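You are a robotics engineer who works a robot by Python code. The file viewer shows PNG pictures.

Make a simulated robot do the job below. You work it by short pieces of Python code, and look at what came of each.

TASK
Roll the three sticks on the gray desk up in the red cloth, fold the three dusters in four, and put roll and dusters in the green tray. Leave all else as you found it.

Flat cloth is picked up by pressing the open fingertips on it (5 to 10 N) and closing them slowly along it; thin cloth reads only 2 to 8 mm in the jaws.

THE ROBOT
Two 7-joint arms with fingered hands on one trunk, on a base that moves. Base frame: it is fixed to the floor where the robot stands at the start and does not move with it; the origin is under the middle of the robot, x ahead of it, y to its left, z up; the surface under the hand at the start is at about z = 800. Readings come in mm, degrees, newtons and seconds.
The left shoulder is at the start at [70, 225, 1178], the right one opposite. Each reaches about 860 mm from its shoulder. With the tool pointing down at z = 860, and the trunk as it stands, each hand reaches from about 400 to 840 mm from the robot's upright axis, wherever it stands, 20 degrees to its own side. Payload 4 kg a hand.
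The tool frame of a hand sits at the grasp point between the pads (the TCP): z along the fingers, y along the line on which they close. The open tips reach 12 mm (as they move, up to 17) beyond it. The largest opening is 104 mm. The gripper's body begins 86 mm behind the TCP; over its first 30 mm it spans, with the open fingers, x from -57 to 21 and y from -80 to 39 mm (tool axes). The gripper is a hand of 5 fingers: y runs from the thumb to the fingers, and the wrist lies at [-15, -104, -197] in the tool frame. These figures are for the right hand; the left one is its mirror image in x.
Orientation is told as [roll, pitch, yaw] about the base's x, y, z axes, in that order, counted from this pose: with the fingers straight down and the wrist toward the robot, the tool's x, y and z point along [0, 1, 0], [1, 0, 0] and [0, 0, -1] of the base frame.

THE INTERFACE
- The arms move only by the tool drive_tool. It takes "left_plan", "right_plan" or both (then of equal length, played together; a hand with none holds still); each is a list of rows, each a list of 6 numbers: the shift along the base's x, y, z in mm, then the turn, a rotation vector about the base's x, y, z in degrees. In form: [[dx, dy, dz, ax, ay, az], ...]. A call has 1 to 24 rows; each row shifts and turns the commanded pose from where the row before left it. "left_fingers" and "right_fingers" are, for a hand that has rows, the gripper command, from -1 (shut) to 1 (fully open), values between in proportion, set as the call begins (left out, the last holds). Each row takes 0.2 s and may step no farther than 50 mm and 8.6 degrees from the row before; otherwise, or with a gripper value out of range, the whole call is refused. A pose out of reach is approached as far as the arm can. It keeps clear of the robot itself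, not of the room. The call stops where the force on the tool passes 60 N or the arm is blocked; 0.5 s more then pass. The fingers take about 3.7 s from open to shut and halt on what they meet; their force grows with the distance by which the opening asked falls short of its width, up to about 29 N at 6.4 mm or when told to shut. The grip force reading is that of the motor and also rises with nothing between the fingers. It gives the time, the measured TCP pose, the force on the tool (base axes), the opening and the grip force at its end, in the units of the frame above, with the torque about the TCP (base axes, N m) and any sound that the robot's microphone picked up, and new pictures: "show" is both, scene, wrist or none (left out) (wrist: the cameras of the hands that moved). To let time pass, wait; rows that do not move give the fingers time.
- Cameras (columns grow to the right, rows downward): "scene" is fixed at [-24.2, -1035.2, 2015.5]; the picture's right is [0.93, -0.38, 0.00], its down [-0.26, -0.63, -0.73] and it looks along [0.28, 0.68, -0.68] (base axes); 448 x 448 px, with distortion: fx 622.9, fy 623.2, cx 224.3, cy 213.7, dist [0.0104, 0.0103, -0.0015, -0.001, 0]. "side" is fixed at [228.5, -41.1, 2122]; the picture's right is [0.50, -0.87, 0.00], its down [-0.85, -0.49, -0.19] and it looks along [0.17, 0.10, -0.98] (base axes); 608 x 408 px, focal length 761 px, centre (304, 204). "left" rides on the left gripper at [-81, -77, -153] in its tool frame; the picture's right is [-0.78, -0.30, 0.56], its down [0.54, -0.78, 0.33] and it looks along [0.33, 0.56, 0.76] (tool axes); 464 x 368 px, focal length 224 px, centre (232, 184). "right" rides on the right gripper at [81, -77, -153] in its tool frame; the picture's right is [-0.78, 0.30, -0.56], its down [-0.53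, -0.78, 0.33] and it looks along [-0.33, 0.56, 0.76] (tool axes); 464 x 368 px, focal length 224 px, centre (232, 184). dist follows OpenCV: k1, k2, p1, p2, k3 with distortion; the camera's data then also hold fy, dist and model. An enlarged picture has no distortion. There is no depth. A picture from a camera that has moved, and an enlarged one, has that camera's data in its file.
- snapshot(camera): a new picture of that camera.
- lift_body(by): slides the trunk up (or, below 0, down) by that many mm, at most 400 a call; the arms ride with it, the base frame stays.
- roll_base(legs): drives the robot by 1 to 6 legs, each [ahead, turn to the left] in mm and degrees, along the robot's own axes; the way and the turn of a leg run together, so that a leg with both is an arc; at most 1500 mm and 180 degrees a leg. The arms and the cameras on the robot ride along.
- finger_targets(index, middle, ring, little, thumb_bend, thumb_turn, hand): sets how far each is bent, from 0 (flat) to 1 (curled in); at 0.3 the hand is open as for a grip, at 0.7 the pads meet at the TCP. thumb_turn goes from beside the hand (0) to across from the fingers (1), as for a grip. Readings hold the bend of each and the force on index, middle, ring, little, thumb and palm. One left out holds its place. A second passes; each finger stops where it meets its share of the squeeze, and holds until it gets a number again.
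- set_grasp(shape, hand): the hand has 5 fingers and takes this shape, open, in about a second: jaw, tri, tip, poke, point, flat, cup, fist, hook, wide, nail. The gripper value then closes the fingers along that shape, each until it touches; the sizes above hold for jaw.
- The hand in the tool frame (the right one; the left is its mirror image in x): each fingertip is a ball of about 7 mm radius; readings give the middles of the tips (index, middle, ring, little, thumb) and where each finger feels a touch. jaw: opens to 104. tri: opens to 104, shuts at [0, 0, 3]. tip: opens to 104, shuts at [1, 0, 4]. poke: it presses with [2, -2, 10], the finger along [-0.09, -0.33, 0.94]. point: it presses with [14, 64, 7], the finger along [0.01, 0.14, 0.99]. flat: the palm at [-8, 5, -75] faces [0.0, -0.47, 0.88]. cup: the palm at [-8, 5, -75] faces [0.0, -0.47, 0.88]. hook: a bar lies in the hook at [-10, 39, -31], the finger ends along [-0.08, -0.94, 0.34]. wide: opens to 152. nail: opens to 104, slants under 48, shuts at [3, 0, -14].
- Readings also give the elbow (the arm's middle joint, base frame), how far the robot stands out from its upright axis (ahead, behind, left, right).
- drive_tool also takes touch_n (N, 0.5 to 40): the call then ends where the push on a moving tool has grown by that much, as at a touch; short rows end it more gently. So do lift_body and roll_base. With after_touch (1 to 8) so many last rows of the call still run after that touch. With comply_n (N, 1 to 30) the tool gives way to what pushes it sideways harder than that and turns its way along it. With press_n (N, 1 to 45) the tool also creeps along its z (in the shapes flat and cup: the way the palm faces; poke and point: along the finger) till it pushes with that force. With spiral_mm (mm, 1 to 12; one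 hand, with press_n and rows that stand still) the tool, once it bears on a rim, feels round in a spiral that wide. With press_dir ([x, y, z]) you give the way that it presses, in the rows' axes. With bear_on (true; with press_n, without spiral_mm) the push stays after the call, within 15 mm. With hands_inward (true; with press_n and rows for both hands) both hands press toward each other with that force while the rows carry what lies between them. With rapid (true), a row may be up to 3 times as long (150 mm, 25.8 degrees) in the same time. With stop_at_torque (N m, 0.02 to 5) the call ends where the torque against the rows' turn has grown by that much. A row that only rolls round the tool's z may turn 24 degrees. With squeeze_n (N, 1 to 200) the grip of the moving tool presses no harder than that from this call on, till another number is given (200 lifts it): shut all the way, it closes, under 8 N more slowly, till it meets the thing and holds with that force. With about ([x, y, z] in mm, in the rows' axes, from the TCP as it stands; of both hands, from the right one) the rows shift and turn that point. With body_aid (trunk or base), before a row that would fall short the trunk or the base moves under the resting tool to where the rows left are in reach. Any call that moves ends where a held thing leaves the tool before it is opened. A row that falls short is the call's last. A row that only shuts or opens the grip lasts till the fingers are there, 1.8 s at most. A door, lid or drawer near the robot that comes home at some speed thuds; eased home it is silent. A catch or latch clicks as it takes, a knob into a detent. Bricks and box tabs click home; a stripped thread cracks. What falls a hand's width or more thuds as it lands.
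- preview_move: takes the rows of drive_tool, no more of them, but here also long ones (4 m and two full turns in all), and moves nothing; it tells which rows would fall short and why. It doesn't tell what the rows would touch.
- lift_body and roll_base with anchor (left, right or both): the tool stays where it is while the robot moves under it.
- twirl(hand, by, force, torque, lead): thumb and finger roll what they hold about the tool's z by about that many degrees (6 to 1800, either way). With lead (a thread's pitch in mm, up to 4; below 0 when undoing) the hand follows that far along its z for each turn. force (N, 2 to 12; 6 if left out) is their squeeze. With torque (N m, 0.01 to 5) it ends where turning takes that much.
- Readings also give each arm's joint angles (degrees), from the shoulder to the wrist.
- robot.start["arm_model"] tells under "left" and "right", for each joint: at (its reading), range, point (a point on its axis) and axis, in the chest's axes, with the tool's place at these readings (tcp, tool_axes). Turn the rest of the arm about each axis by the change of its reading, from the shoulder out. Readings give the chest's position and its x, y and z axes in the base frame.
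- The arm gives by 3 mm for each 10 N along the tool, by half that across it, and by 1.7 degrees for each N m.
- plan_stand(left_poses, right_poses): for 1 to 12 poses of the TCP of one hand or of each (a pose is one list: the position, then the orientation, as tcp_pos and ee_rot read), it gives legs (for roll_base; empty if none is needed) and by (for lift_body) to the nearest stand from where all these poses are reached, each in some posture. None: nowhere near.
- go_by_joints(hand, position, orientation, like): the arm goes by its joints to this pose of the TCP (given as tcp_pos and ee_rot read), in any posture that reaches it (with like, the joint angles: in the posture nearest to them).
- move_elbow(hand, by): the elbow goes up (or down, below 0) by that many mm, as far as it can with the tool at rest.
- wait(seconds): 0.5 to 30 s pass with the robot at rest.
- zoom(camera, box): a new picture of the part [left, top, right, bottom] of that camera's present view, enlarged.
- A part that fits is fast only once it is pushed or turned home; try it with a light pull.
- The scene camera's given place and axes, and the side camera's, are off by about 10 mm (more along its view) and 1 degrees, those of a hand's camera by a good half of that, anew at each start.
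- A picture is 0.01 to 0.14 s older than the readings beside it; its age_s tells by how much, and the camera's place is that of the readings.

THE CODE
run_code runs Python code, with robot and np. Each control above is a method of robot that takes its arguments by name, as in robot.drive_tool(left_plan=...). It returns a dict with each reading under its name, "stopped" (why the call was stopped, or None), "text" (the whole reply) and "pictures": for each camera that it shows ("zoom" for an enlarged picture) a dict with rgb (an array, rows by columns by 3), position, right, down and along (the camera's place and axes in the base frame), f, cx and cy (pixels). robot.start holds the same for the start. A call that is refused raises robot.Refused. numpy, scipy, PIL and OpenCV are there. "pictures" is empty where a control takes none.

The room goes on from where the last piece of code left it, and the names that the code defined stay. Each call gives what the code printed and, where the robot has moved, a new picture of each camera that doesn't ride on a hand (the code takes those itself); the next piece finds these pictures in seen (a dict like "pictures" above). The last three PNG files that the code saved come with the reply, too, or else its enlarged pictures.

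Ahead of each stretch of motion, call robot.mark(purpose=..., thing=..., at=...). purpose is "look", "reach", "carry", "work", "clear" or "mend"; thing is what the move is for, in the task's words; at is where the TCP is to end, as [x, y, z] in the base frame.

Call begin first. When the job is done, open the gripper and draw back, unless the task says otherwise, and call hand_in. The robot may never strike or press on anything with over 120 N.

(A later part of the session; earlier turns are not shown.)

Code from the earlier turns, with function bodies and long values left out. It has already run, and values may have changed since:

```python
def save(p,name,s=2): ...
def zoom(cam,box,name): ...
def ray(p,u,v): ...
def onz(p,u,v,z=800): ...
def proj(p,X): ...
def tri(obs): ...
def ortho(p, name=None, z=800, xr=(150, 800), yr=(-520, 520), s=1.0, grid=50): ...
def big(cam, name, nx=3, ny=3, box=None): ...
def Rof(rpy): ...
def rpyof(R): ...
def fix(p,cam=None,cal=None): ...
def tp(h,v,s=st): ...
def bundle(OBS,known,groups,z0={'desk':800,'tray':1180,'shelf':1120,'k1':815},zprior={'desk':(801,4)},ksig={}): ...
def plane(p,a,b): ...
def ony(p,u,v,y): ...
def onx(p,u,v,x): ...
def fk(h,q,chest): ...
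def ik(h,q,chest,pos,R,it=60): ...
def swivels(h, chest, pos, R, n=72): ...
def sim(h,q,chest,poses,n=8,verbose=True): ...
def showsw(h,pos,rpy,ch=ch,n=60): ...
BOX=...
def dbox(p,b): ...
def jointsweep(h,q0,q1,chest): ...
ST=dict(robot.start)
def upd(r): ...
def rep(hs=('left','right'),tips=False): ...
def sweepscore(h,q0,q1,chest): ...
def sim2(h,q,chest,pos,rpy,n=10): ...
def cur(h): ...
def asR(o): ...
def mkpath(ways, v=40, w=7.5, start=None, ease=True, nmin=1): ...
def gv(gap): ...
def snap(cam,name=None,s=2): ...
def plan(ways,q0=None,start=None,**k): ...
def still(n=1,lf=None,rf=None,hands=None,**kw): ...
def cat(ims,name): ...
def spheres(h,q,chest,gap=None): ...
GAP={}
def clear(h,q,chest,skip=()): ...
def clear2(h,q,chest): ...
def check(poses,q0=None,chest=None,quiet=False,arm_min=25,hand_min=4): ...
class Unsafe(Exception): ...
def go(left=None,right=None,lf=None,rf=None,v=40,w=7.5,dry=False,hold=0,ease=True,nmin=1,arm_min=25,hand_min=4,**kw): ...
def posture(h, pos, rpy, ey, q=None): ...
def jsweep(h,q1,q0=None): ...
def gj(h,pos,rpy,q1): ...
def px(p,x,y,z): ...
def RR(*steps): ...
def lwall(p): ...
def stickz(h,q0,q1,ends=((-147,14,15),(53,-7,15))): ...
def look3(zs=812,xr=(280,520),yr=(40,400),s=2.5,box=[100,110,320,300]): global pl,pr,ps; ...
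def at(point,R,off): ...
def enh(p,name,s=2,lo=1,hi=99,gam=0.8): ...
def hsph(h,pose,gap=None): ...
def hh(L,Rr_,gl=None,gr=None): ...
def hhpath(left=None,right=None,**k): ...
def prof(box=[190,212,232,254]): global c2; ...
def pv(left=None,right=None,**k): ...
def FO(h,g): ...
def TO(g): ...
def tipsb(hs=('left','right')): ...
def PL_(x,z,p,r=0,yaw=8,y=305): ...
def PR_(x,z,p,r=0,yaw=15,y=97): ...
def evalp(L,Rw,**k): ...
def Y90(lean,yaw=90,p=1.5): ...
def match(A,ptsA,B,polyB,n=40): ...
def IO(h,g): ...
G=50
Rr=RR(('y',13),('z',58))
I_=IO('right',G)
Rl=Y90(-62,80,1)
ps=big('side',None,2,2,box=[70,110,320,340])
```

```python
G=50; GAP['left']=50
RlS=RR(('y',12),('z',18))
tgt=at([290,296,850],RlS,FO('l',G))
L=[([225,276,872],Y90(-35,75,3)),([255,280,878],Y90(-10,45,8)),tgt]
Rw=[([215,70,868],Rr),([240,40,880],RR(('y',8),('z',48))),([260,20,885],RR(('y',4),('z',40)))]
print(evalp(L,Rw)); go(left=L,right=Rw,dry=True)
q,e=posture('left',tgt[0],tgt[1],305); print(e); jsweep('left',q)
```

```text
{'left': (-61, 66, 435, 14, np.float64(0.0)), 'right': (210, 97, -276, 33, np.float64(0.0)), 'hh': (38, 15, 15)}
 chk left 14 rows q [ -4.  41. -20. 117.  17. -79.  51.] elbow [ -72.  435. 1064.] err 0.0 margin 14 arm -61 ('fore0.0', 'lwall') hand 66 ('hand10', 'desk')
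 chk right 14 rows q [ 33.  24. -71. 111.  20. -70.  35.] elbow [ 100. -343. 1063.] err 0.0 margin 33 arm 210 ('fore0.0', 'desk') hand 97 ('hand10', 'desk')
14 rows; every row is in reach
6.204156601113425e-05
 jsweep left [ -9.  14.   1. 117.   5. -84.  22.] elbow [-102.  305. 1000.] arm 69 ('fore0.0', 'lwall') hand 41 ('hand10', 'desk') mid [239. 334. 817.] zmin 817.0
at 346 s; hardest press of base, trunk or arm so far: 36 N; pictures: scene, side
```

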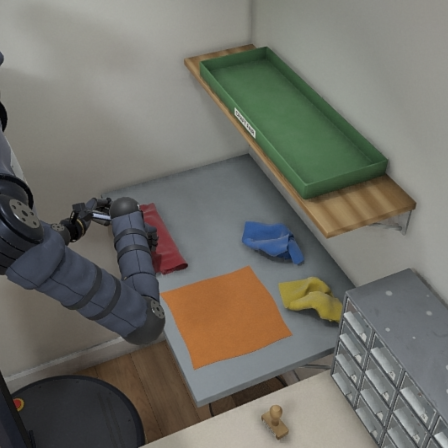

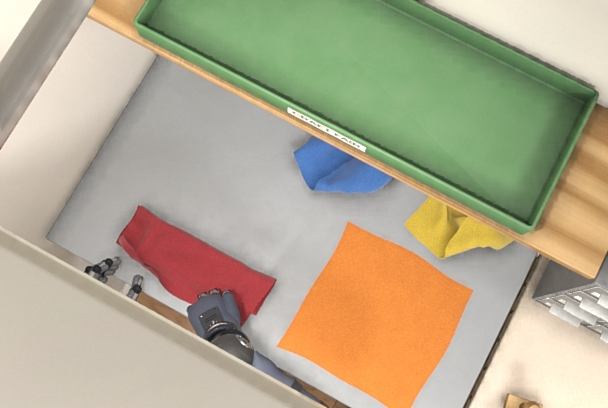

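```python
L=[([216,272,872],Y90(-55,82,1)),([235,265,905],Y90(-42,88,1))]
Rw=[([215,70,868],Rr),([255,25,885],RR(('y',5),('z',42)))]
print(evalp(L,Rw)); res=plan({'left':L})
tgt=at([288,296,862],RlS,FO('l',G))
q,e=posture('left',tgt[0],tgt[1],305); print(e); jsweep('left',q,res['left'])
```

```text
{'left': (85, 76, 287, 14, np.float64(0.0)), 'right': (213, 105, -283, 34, np.float64(0.0)), 'hh': (43, 15, 15)}
 chk left 4 rows q [-28.   6. -16. 126. -51. -73. 123.] elbow [-209.  253. 1020.] err 0.0 margin 15 arm 86 ('fore0.0', 'lwall') hand 78 ('hand10', 'desk')
7.973401500253037e-05
 jsweep left [ -9.  14.   2. 119.   5. -87.  22.] elbow [-101.  305. 1000.] arm 69 ('fore0.0', 'lwall') hand 81 ('hand8', 'lwall') mid [245. 278. 862.] zmin 860.0
at 346 s; hardest press of base, trunk or arm so far: 36 N; pictures: none, as the robot has not moved
```

```python
robot.mark(purpose='mend',thing='red cloth: curled left end of the tail',at=tgt[0].round(0).tolist())
go(left=L,right=Rw,lf=gv(G),v=30)
q,e=posture('left',tgt[0],tgt[1],305); a_,b_=jsweep('left',q)
assert a_>40 and b_>40
gj('left',tgt[0],rpyof(tgt[1]),q); GAP['left']=None
rep(); tipsb(('left',))
b=zoom('left',[180,140,420,340],'z2.png'); B=fix(b,'left')
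a=zoom('right',[0,0,300,280],'z1.png'); A=fix(a,'right')
c=zoom('scene',[115,190,200,275],'z3.png'); C=fix(c,'scene')
```

```text
jsweep left [ -9.  14.   2. 119.   5. -87.  22.] elbow [-101.  305. 1000.] arm 69 ('fore0.0', 'lwall') hand 80 ('hand8', 'lwall') mid [244. 280. 863.] zmin 861.0
t 350.4 stopped None chest [-141.4, 0.1, 1319.2]
left [259.0, 287.0, 872.2] [0.0, 11.9, 17.8] F [1.2, -0.2, -1.1] gap 49.2 grip 0.0 ff [0.0, 0.0, 0.0, 0.0, 0.0, 0.1] 
   q [-9.0, 13.9, 2.1, 119.2, 5.4, -86.6, 21.8] elbow [-102.0, 305.0, 1000.0] clear 69 ('fore0.0', 'lwall')
right [254.5, 23.9, 884.8] [0.0, 5.1, 41.9] F [0.5, 0.1, 0.6] gap 49.9 grip 0.1 ff [0.0, 0.0, 0.1, 0.0, 0.0, 0.0] 
   q [33.2, 23.5, -71.3, 110.5, 21.8, -71.0, 34.1] elbow [104.0, -339.0, 1063.0] clear 246 ('hand13', 'shelf')
left [[289.6, 290.4, 861.6], [284.2, 306.6, 861.6], [281.2, 322.5, 865.2], [281.2, 339.1, 877.1], [228.2, 277.1, 875.9]]
z2.png (368, 464, 3) 412.9 106.9 81.0
z1.png (368, 464, 3) 294.9 304.9 241.8
z3.png (448, 448, 3) 3284.3 575.7 124.7
at 350 s; hardest press of base, trunk or arm so far: 36 N; pictures: scene, side, z2.png.png, z1.png.png, z3.png.png
```

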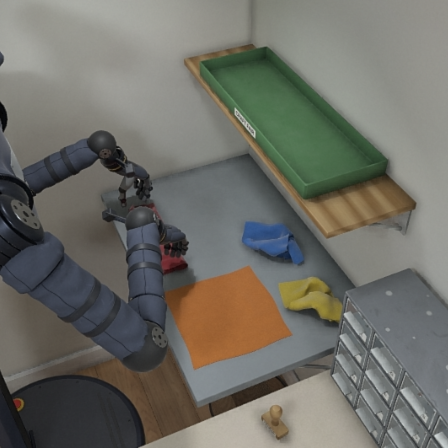

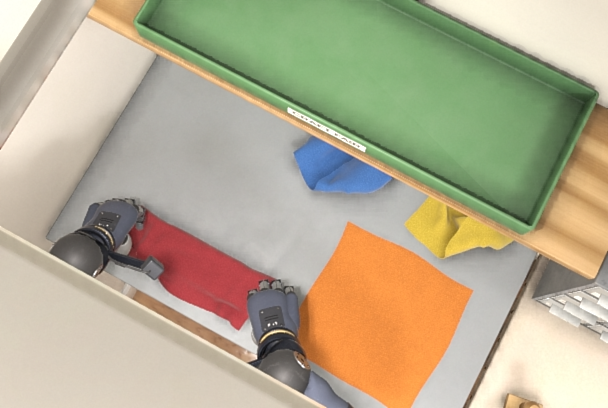

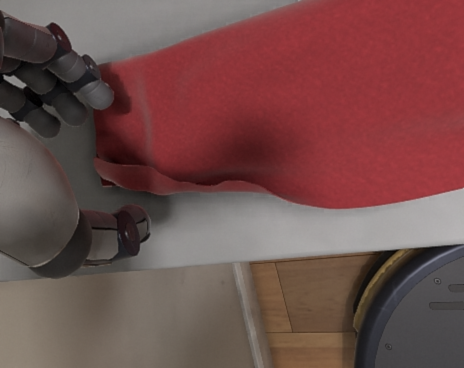

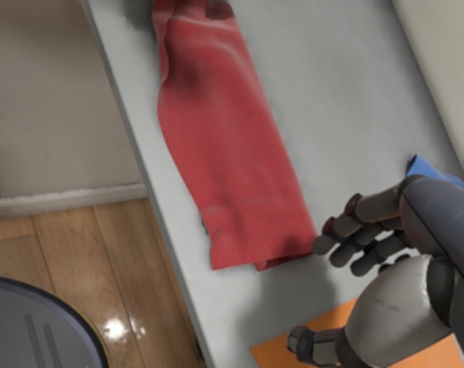

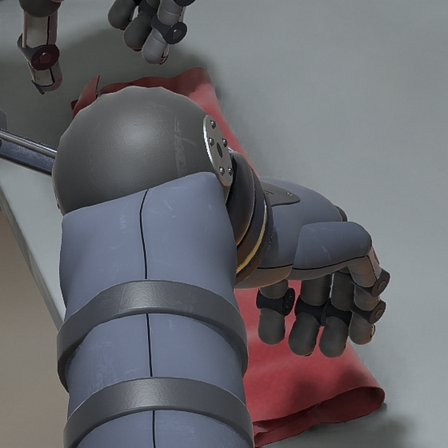

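```python
I_=IO('left',G); RlS=RR(('y',12),('z',14))
L=[at([284,294,834],RlS,I_),at([268,294,828],RlS,I_),at([246,294,826],RlS,I_),at([230,294,817],RlS,I_),at([214,294,814],RlS,I_)]
print(evalp(L,None),hhpath(L,None))
go(left=L,v=11)
go(left=[at([212,292,845],RlS,I_)],v=20)
rep()
b=zoom('left',[180,100,440,320],'z2.png'); B=fix(b,'left')
ps=big('side',None,2,2,box=[70,110,320,340]); ortho(fix(ps),'o1.png',z=812,xr=(180,400),yr=(30,370),s=2.8)
```

```text
{'left': (61, 75, 312, 22, np.float64(0.0))} (107, 15, 15)
t 354.0 stopped None chest [-141.5, 0.1, 1319.2]
left [181.3, 290.4, 855.6] [0.0, 12.1, 13.9] F [-0.4, -0.6, -1.1] gap 49.2 grip 0.1 ff [0.0, 0.0, 0.0, 0.0, 0.0, 0.0] 
   q [-25.0, 15.4, 5.1, 127.4, 8.3, -78.7, 19.4] elbow [-188.0, 315.0, 1023.0] clear 58 ('fore0.0', 'lwall')
right [254.4, 24.0, 884.9] [0.0, 5.1, 41.9] F [0.5, 0.1, 0.6] gap 49.9 grip 0.1 ff [0.0, 0.0, 0.0, 0.0, 0.0, 0.0] 
   q [33.2, 23.5, -71.3, 110.5, 21.8, -71.0, 34.1] elbow [104.0, -339.0, 1063.0] clear 246 ('hand13', 'shelf')
z2.png (368, 464, 3) 375.3 101.5 140.5
at 354 s; hardest press of base, trunk or arm so far: 36 N; pictures: scene, side, z2.png.png, o1.png
```

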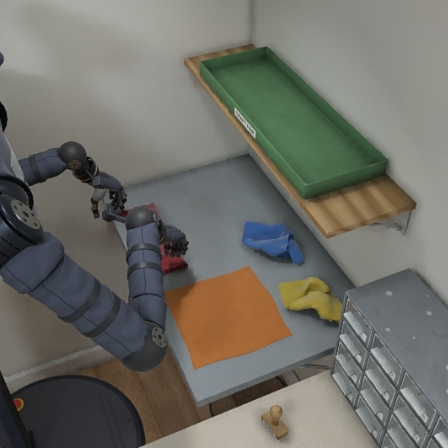

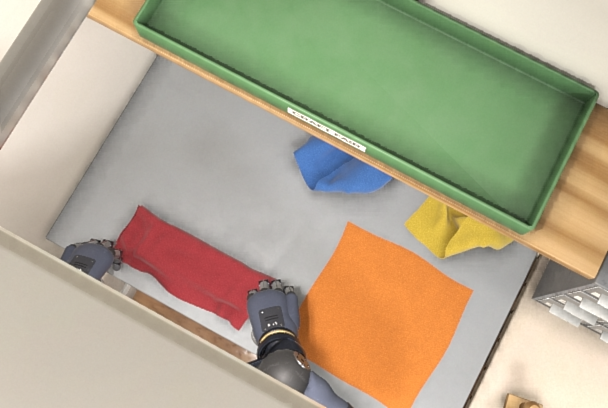

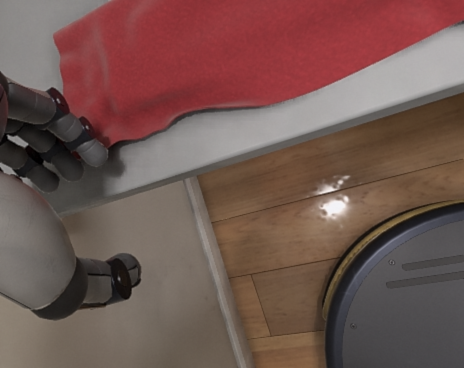

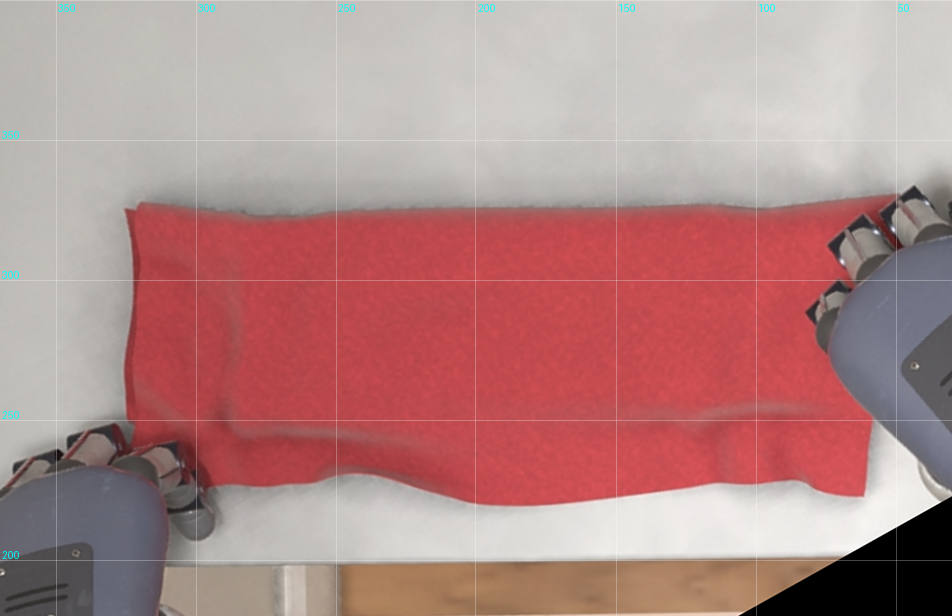

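```python
import inspect
p=big('side','side_now.png',2,2,[0,0,608,408]) if False else None
```

```text
at 354 s; hardest press of base, trunk or arm so far: 36 N; pictures: none, as the robot has not moved
```

```python
p=big('side','side_now',3,3)
ortho(fix(p,'side'),'o1.png',z=802,xr=(180,720),yr=(-340,450),s=1.6)
q=big('scene','scene_now',3,3,[90,60,448,380])
print(BOX)
rep(tips=True)
```

```text
{'desk': ([200, -333, 770], [705, 445, 798]), 'shelf': ([484, -322, 1168], [712, 440, 1190]), 'tray_f': ([493, -220, 1188], [503, 336, 1229]), 'bwall': ([701, -900, 0], [900, 600, 2500]), 'cab': ([515, -900, 745], [712, -365, 1048]), 'table': ([-100, -1200, 700], [712, -365, 750]), 'brk': ([600, -315, 1085], [712, -295, 1170])}
t 354.0 stopped None chest [-141.5, 0.1, 1319.2]
left [181.3, 290.4, 855.6] [0.0, 12.1, 13.9] F [-0.4, -0.6, -1.1] gap 49.2 grip 0.1 ff [0.0, 0.0, 0.0, 0.0, 0.0, 0.0] 
   q [-25.0, 15.4, 5.1, 127.4, 8.3, -78.7, 19.4] elbow [-188.0, 315.0, 1023.0] clear 58 ('fore0.0', 'lwall')
   tips [[-6.1, 31.7, 4.2], [11.0, 31.5, 4.2], [27.0, 32.7, 0.3], [42.8, 35.3, -12.4], [0.0, -32.4, 3.0]] bend [0.51, 0.51, 0.51, 0.51, 0.51, 1.0]
right [254.4, 24.0, 884.9] [0.0, 5.1, 41.9] F [0.5, 0.1, 0.6] gap 49.9 grip 0.1 ff [0.0, 0.0, 0.0, 0.0, 0.0, 0.0] 
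   q [33.2, 23.5, -71.3, 110.5, 21.8, -71.0, 34.1] elbow [104.0, -339.0, 1063.0] clear 246 ('hand13', 'shelf')
   tips [[5.0, 31.5, 4.1], [-10.5, 32.1, 3.4], [-26.8, 33.7, -0.3], [-42.2, 34.1, -11.8], [0.1, -32.8, 3.8]] bend [0.51, 0.51, 0.51, 0.51, 0.5, 1.0]
at 354 s; hardest press of base, trunk or arm so far: 36 N; pictures: side_now.png, o1.png, scene_now.png
```

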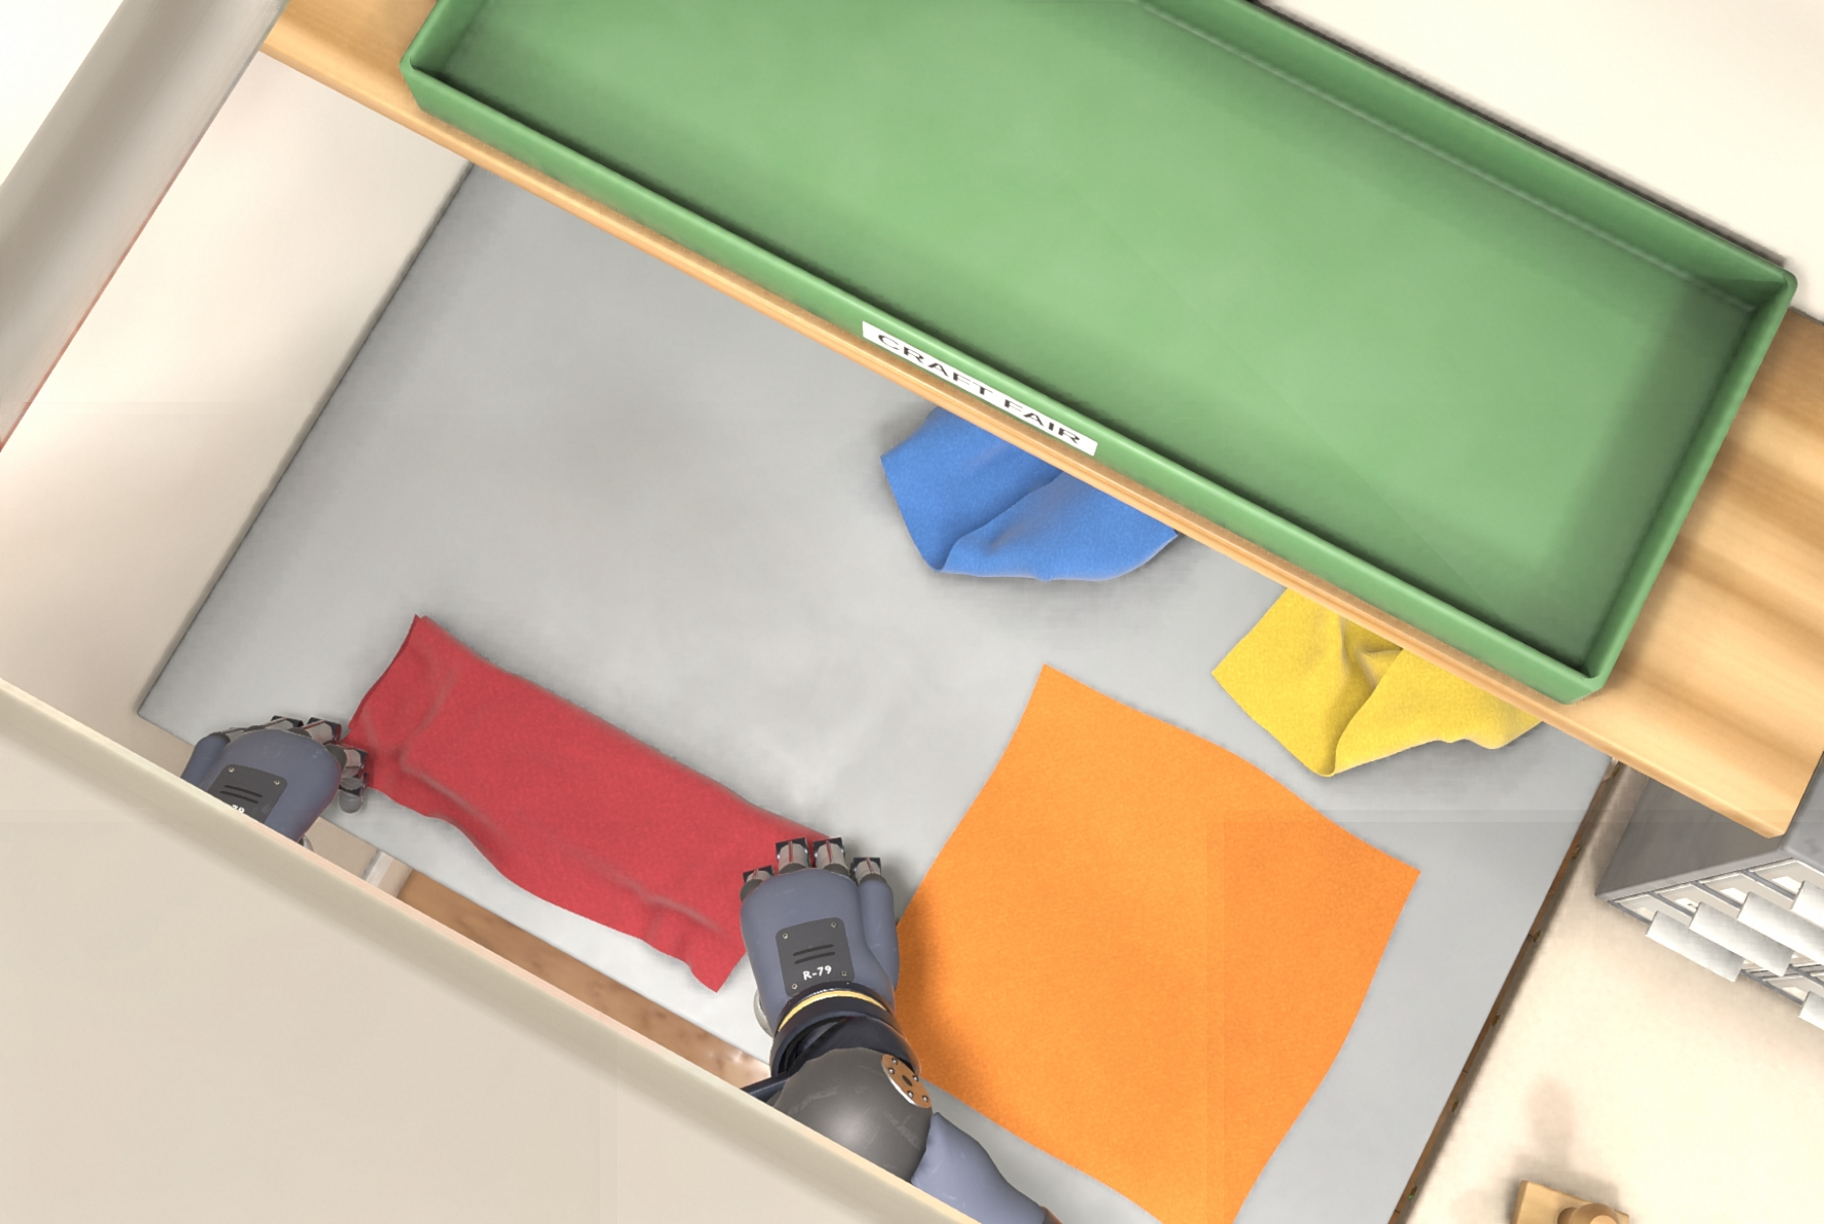

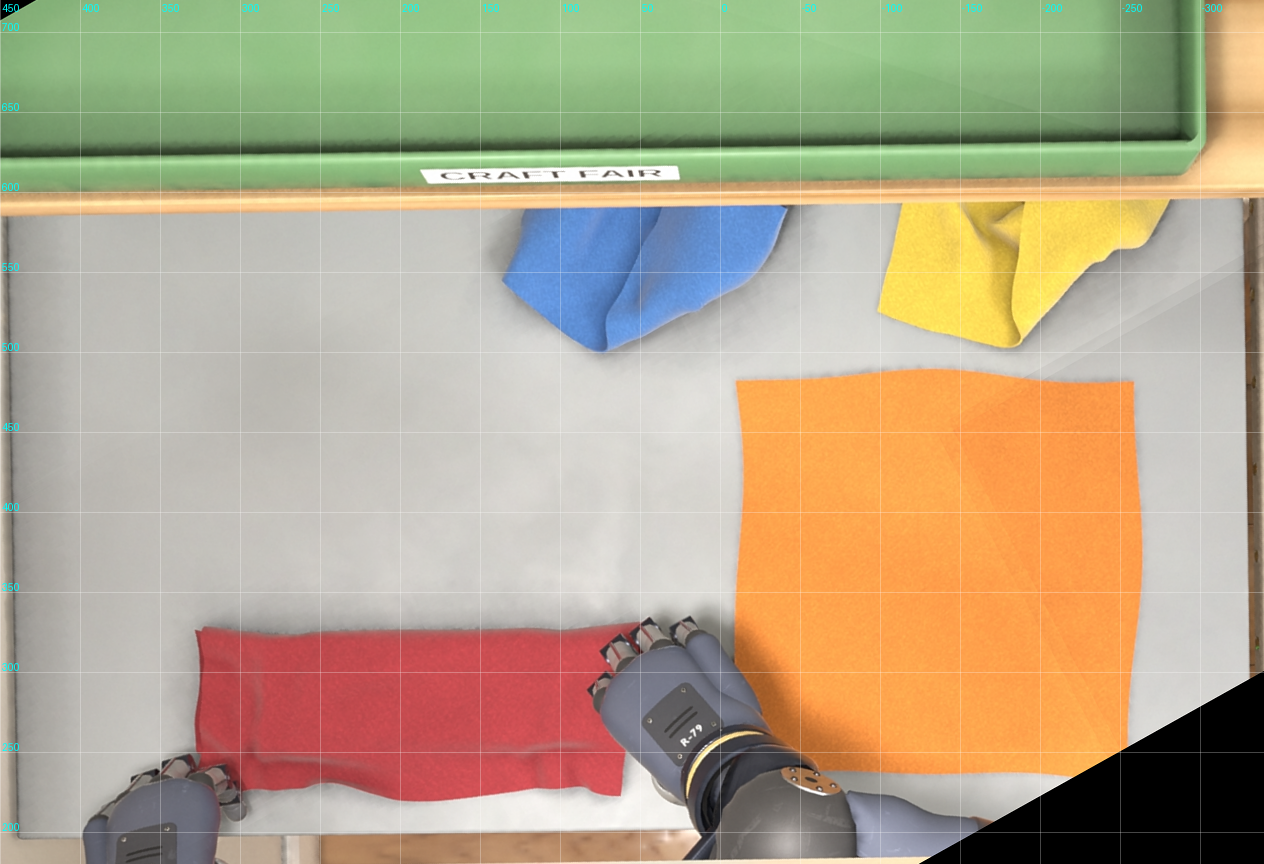

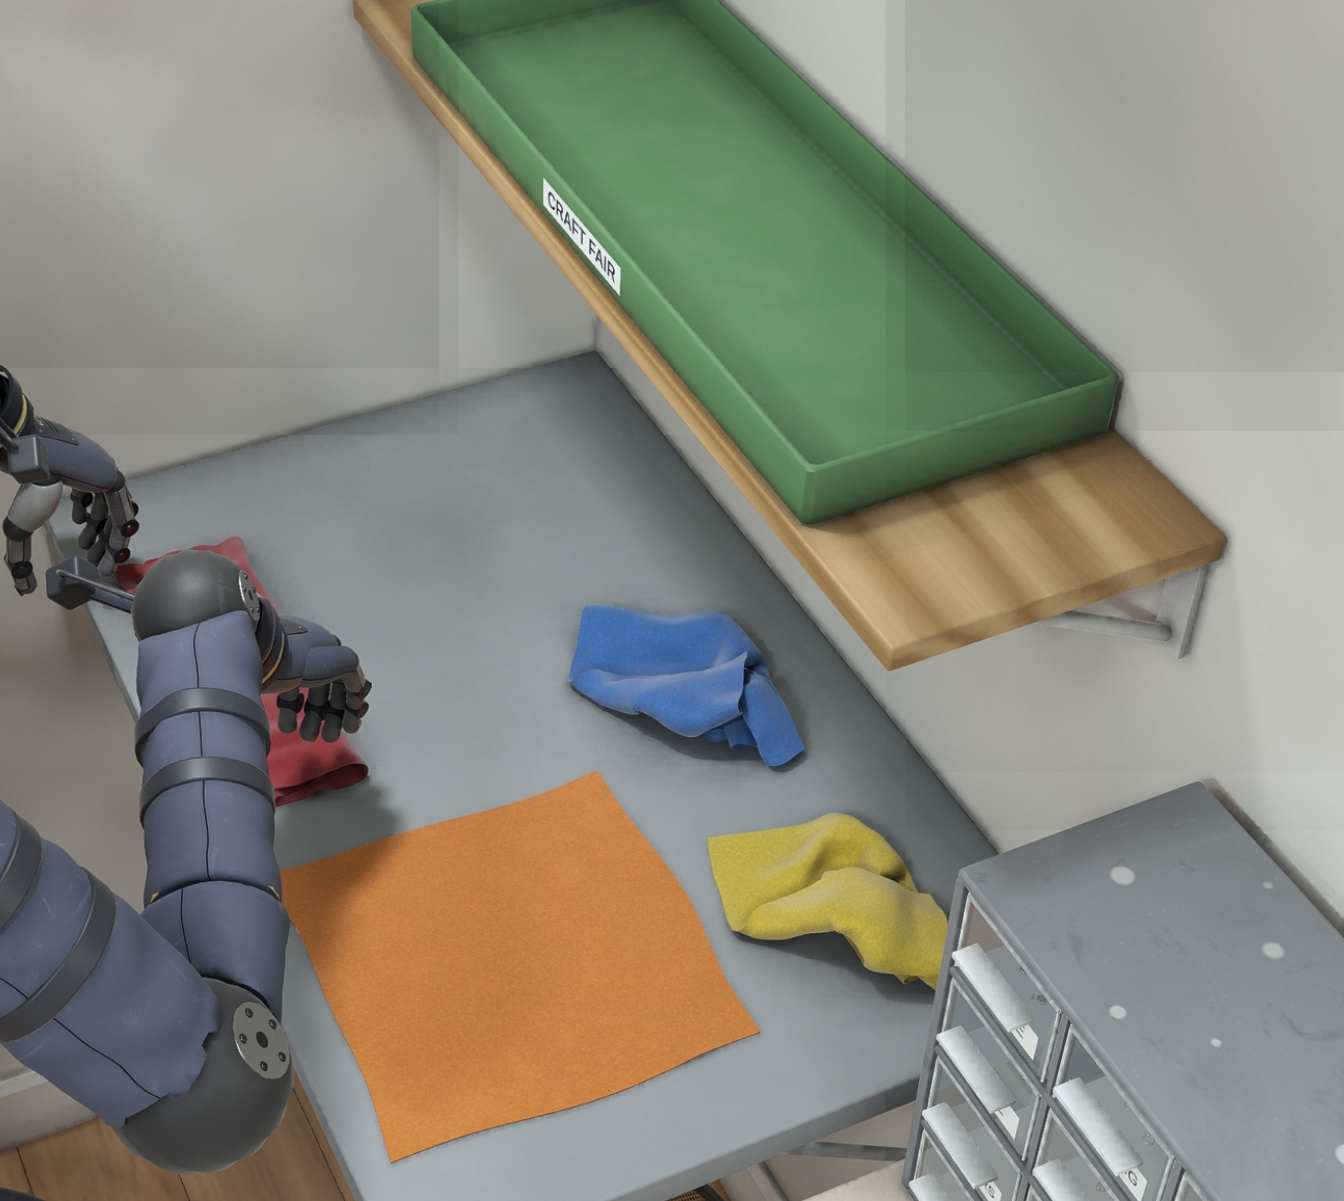

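```python
a=big('left','L_now',2,2); b=big('right','R_now',2,2)
print({k:v for k,v in ST.items() if 'stand' in k or 'out' in k})
print(list(ST.keys()))
```

```text
{'stands out': [470.0, 270.0, 380.0, 410.0], 'right hand out of reach, approached as far as the arm can': 'row 5 (row 5: joint 5 at its end (1 is at the shoulder); short by 18.0 mm and 6.0 degrees)', "right joints allow a turn about the tool's z of": [80.0, -210.0], "left joints allow a turn about the tool's z of": [240.0, -60.0]}
['stopped', 'text', 'time', 'left_tcp_pos', 'left_ee_rot', 'left_force', 'left_wrist_torque', 'left_finger_gap', 'left_grasp_force', 'left_shape', 'left_bend', 'left_finger forces', 'left_fingertips', 'left_joint angles', 'left_elbow', 'right_tcp_pos', 'right_ee_rot', 'right_force', 'right_wrist_torque', 'right_finger_gap', 'right_grasp_force', 'right_shape', 'right_bend', 'right_finger forces', 'right_fingertips', 'right_joint angles', 'right_elbow', 'trunk travel left (down, up)', 'robot x, y, heading', 'stands out', 'chest position', 'chest axes', 'pictures', 'arm_model', 'right hand out of reach, approached as far as the arm can', "right joints allow a turn about the tool's z of", 'right_touch', 'stopped in row 5 (right hand)', 'left_mean force', 'right_mean force', "left joints allow a turn about the tool's z of", 'left_touch', 'the left forearm leant on something, up to 44 N', 'hardest press of base, trunk or arm so far', 'stops so far', 'stopped in row 12 (left hand)', 'stopped in row 4 (left hand)', 'stopped in row 3 (left hand)']
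at 354 s; hardest press of base, trunk or arm so far: 36 N; pictures: L_now.png, R_now.png
```

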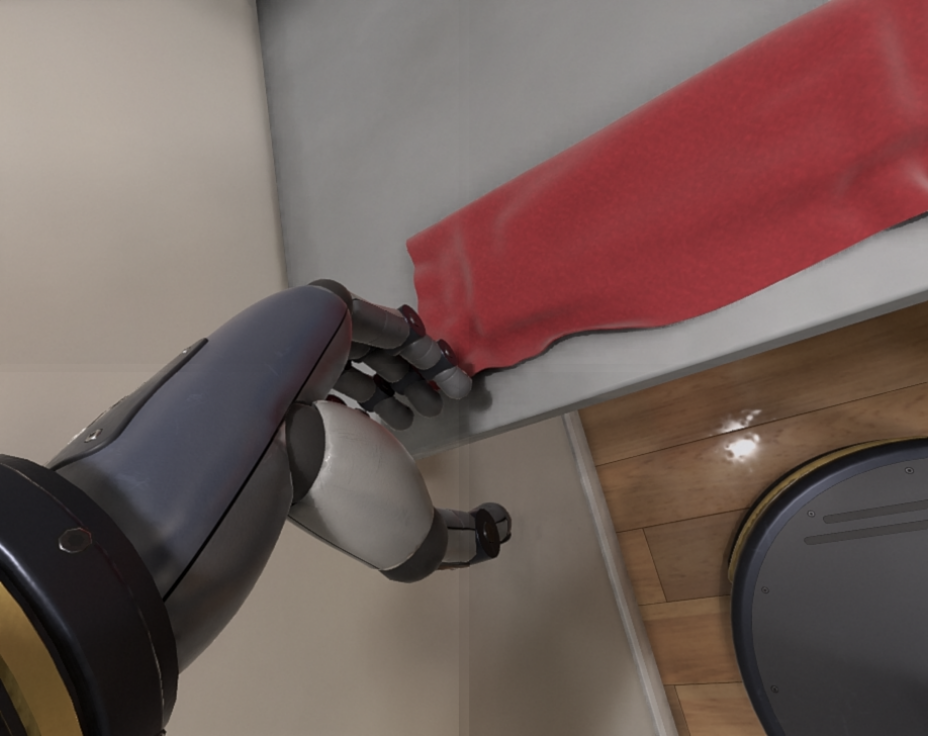

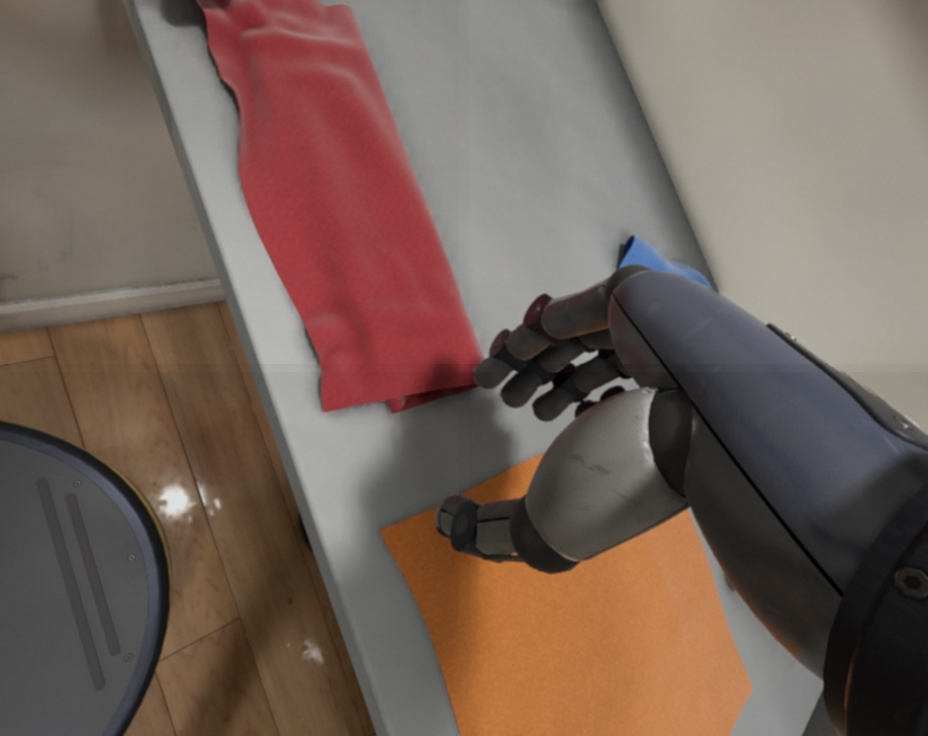

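```python
RL=RR(('y',0.7)); RRt=RR(('y',0.7),('x',7))
L=[((225,262,878),RR(('y',6),('z',8))),((283,196,868),RL),((286,192,835),RL)]
Rw=[((290,-80,900),RR(('y',3),('x',3),('z',22))),((345,-205,885),RRt),((356,-228,865),RRt)]
print(evalp(L,Rw)); go(left=L,right=Rw,dry=True)
L2=L+[((286,192,815.6),RL),((296,200,850),RR(('y',-8))),((340,250,862),RR(('y',-25),('z',3))),((325,255,834),RR(('y',-20),('z',3))),((285,255,816),RR(('y',0),('z',3)))]
print(evalp(L2,None))
```

```text
{'left': (57, 70, 316, 16, np.float64(0.0)), 'right': (226, 100, -353, 27, np.float64(0.0)), 'hh': (107, 15, 15)}
 chk left 9 rows q [-11.  11. -11. 114.  -1. -65.  16.] elbow [-115.  283.  997.] err 0.0 margin 16 arm 57 ('fore0.0', 'lwall') hand 70 ('hand10', 'desk')
 chk right 9 rows q [ 21.  50. -50. 106.  23. -53.  56.] elbow [  23. -467. 1115.] err 0.0 margin 27 arm 226 ('fore0.8', 'desk') hand 100 ('hand10', 'desk')
9 rows; every row is in reach
{'left': (44, 48, 329, 16, np.float64(0.0))}
at 354 s; hardest press of base, trunk or arm so far: 36 N; pictures: scene, side
```

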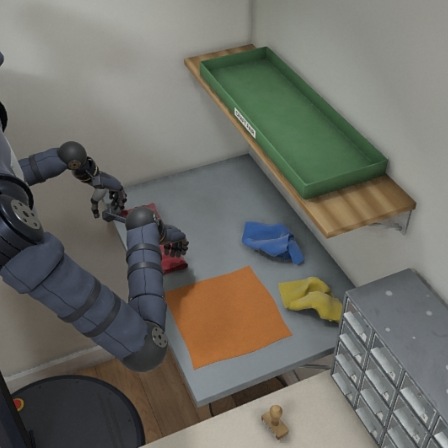

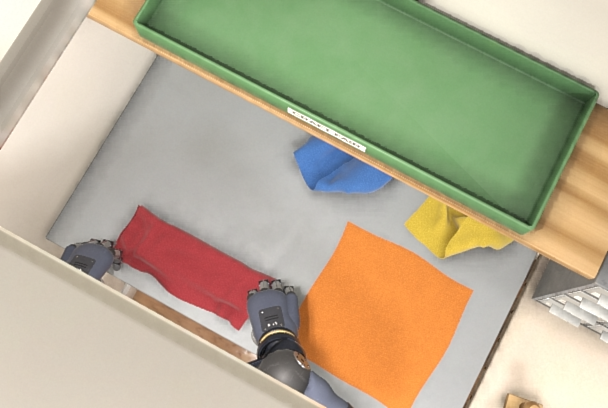

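```python
robot.mark(purpose='reach',thing='roll of sticks in the red cloth',at=[286,192,816])
L=[((225,262,880),RR(('y',6),('z',8))),((280,198,872),RL),((286,192,845),RL)]
go(left=L,right=Rw,lf=gv(90),rf=gv(46),v=36)
rep(tips=True); print(tipsb(['left']))
a=big('left','L_now',2,2)
p=big('side','side_now',2,2,[90,170,330,370])
```

```text
t 356.3 stopped None chest [-141.6, 0.1, 1319.0]
left [285.6, 191.5, 844.6] [0.0, 0.8, -0.1] F [0.1, 0.1, 0.0] gap 89.2 grip 0.1 ff [0.0, 0.0, 0.0, 0.0, 0.0, 0.0] 
   q [-10.2, 13.9, -13.5, 115.4, -0.4, -67.4, 19.4] elbow [-109.0, 300.0, 998.9] clear 74 ('fore0.0', 'lwall')
   tips [[-5.2, 51.9, 4.3], [11.0, 51.6, 3.9], [28.9, 51.7, 1.1], [43.9, 51.6, -16.7], [-0.2, -52.9, 2.5]] bend [0.35, 0.35, 0.35, 0.37, 0.36, 0.98]
right [355.9, -227.9, 865.1] [7.1, 0.6, 0.5] F [0.6, 2.0, 2.0] gap 46.2 grip 0.1 ff [0.0, 0.0, 0.0, 0.1, 0.1, 0.1] 
   q [21.8, 50.1, -50.4, 105.8, 23.4, -52.7, 55.7] elbow [23.0, -468.0, 1116.0] clear 139 ('hand8', 'cab')
   tips [[6.6, 30.5, 4.1], [-11.5, 30.4, 3.9], [-27.0, 30.4, 0.4], [-41.9, 32.6, -12.4], [0.1, -31.3, 3.5]] bend [0.52, 0.52, 0.52, 0.53, 0.53, 1.0]
left [[337.4, 186.2, 839.6], [337.2, 202.4, 840.0], [337.3, 220.3, 842.8], [337.5, 235.3, 860.6], [232.7, 191.4, 842.8]]
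None
at 356 s; hardest press of base, trunk or arm so far: 36 N; pictures: scene, side, L_now.png, side_now.png
```

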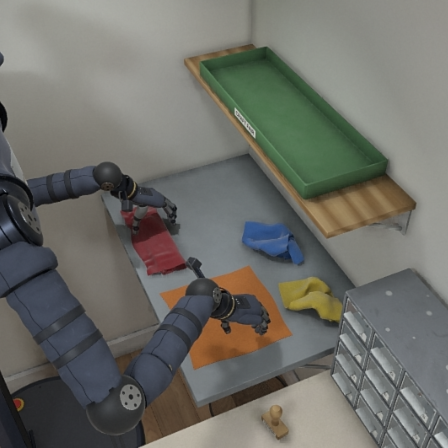

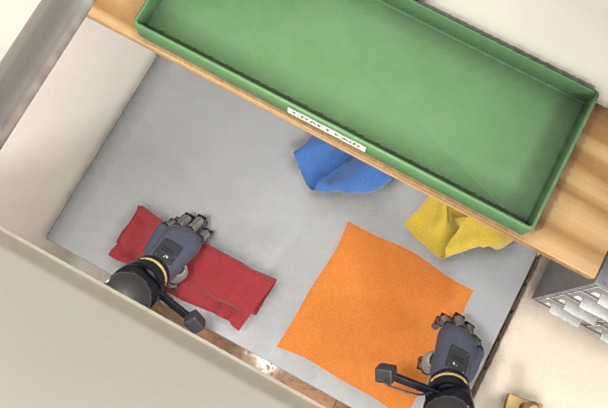

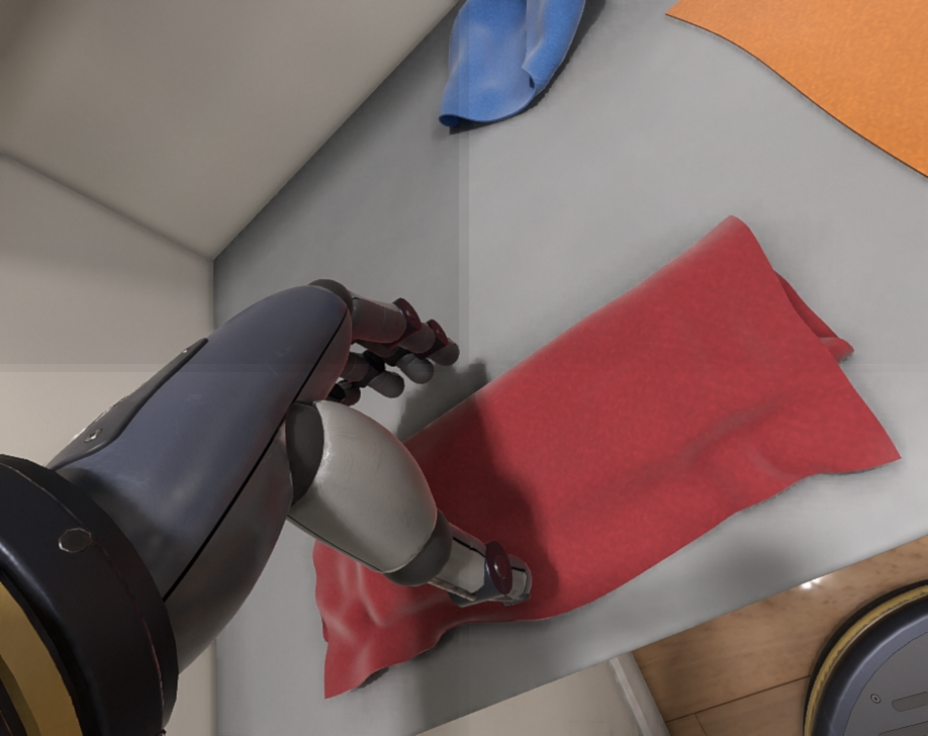

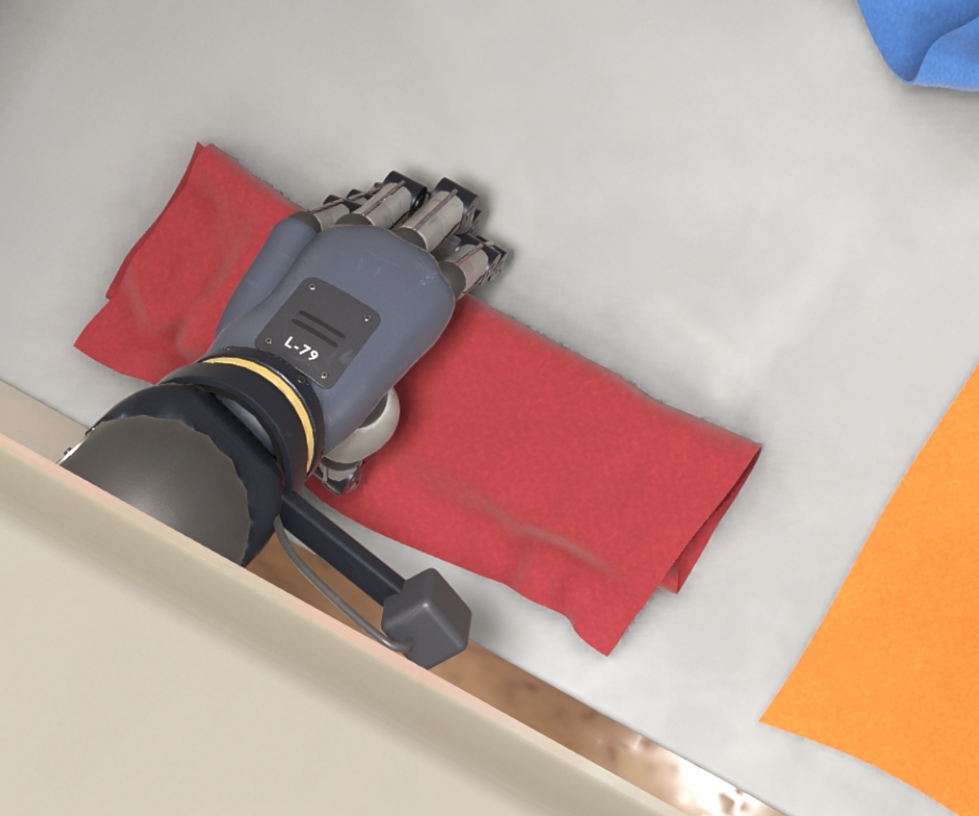

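```python
go(left=[((285.5,192,814.6),RR(('y',-0.8)))],v=14)
rep(['left']); tipsb(['left'])
still(8,lf=gv(30),squeeze_n=12)
rep(['left'],tips=True); tipsb(['left']); print(ST.get('left_touch'))
a=big('left','L_now',2,2)
```

```text
t 357.4 stopped None chest [-141.4, 0.1, 1319.0]
left [285.5, 192.1, 814.8] [-0.1, -0.6, -0.1] F [1.4, -0.8, 0.5] gap 89.2 grip 0.2 ff [0.1, 0.0, 0.1, 0.1, 0.0, 0.0] 
   q [-11.8, 13.5, -13.7, 110.7, -2.1, -60.0, 20.1] elbow [-118.0, 298.0, 1000.0] clear 76 ('fore0.0', 'lwall')
left [[337.4, 186.8, 811.1], [337.2, 203.0, 811.4], [337.3, 220.9, 814.2], [337.0, 235.9, 832.0], [232.6, 192.0, 811.7]]
{'left_mean force': [1.49, -0.64, 0.46], 'left_touch': [None, [9.9, 25.1, 4.7], None, None, [0.2, -29.0, 2.2]], 'right_mean force': [0.65, 1.96, 1.92], 'hardest press of base, trunk or arm so far': '36 N', 'stops so far': 1}
t 360.1 stopped None chest [-141.5, 0.0, 1319.0]
left [285.3, 192.0, 815.3] [0.0, -0.5, -0.1] F [1.3, -0.6, -0.2] gap 50.1 grip 12.2 ff [0.1, 2.5, 0.0, 0.0, 6.7, 0.0] 
   q [-11.8, 13.5, -13.7, 110.7, -2.0, -60.1, 20.1] elbow [-118.0, 298.0, 1000.0] clear 76 ('fore0.0', 'lwall')
   tips [[-6.0, 33.8, 3.5], [11.3, 29.9, 3.9], [28.0, 30.2, 0.2], [42.4, 28.2, -11.7], [-0.1, -35.2, 2.8]] bend [0.5, 0.52, 0.53, 0.56, 0.51, 1.0]
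left [[319.1, 185.9, 812.1], [315.3, 203.2, 811.7], [315.5, 219.9, 815.4], [313.5, 234.4, 827.2], [250.1, 192.0, 812.2]]
[None, [9.9, 25.1, 4.7], None, None, [0.2, -29.0, 2.2]]
at 360 s; hardest press of base, trunk or arm so far: 36 N; pictures: scene, side, L_now.png
```

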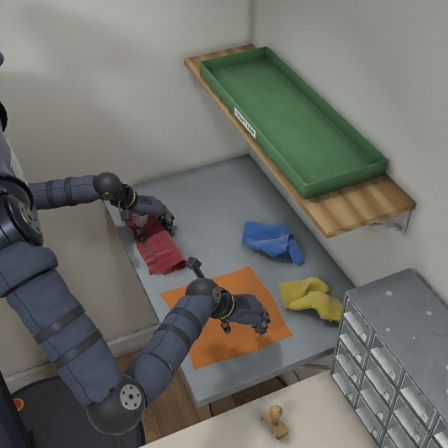

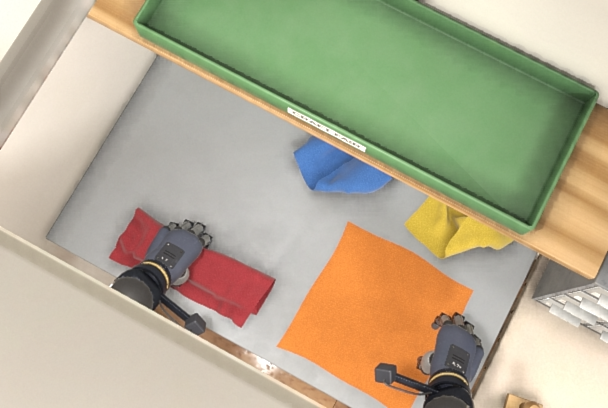

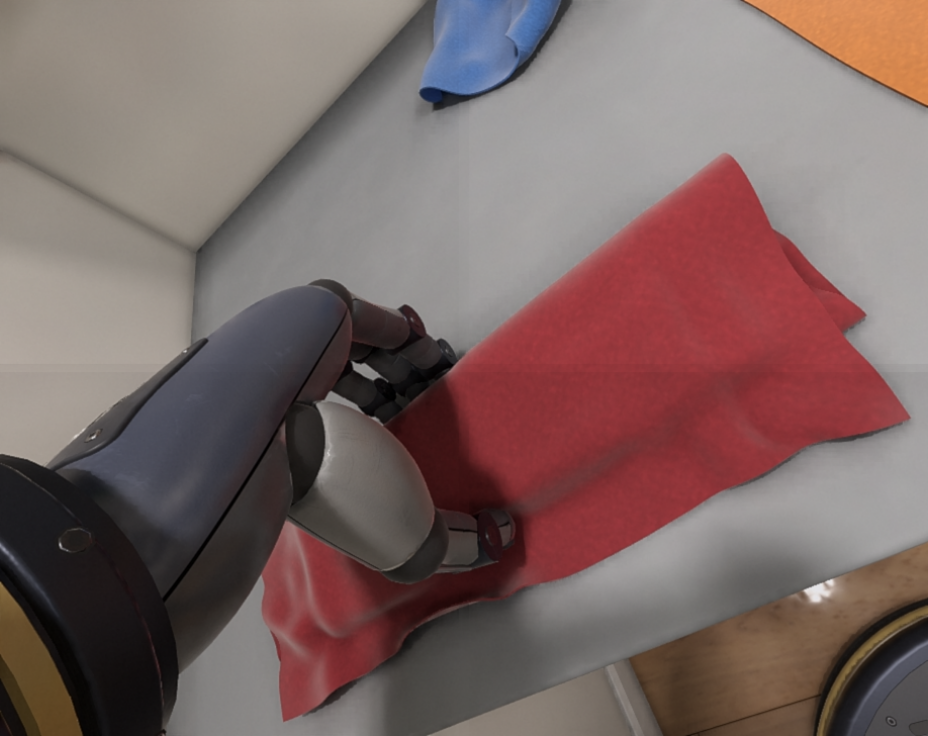

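```python
robot.mark(purpose='work',thing='roll: tuck the cloth end under',at=[285,255,816])
go(left=[((288,194,832),RR(('y',-2))),((305,215,856),RR(('y',-10),('z',1))),((340,252,862),RR(('y',-22),('z',2)))],v=18,w=4)
rep(['left'],tips=True); tipsb(['left']); print(ST.get('left_touch'))
a=big('left','L_now',2,2)
q=zoom('scene',[100,170,220,290],'sc')
p=big('side','side_now',2,2,[90,130,330,330])
```

```text
{'left_touch': [None, [9.1, 25.4, 5.4], None, None, [0.4, -28.8, 1.2]]}
t 361.9 stopped None chest [-141.3, 0.1, 1319.0]
left [340.4, 252.6, 861.4] [0.1, -22.4, 1.9] F [1.2, -0.7, -1.5] gap 49.8 grip 11.8 ff [0.1, 2.0, 0.1, 0.0, 6.9, 0.1] 
   q [-15.6, 16.6, -6.0, 110.7, -5.6, -35.7, 23.0] elbow [-138.0, 318.0, 1009.0] clear 56 ('fore0.0', 'lwall')
   tips [[-6.0, 33.8, 3.5], [11.3, 29.9, 3.9], [28.0, 30.2, 0.2], [42.4, 28.2, -11.7], [-0.8, -36.0, 2.7]] bend [0.5, 0.52, 0.53, 0.56, 0.52, 1.0]
left [[373.2, 247.7, 871.0], [369.1, 264.9, 869.2], [367.4, 281.5, 872.8], [360.6, 295.7, 883.0], [308.2, 250.7, 845.2]]
[None, [9.1, 25.4, 5.4], None, None, [0.4, -28.8, 1.2]]
sc (448, 448, 3) 2327.2 464.0 162.9
at 363 s; hardest press of base, trunk or arm so far: 36 N; pictures: scene, side, L_now.png, sc.png, side_now.png
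```

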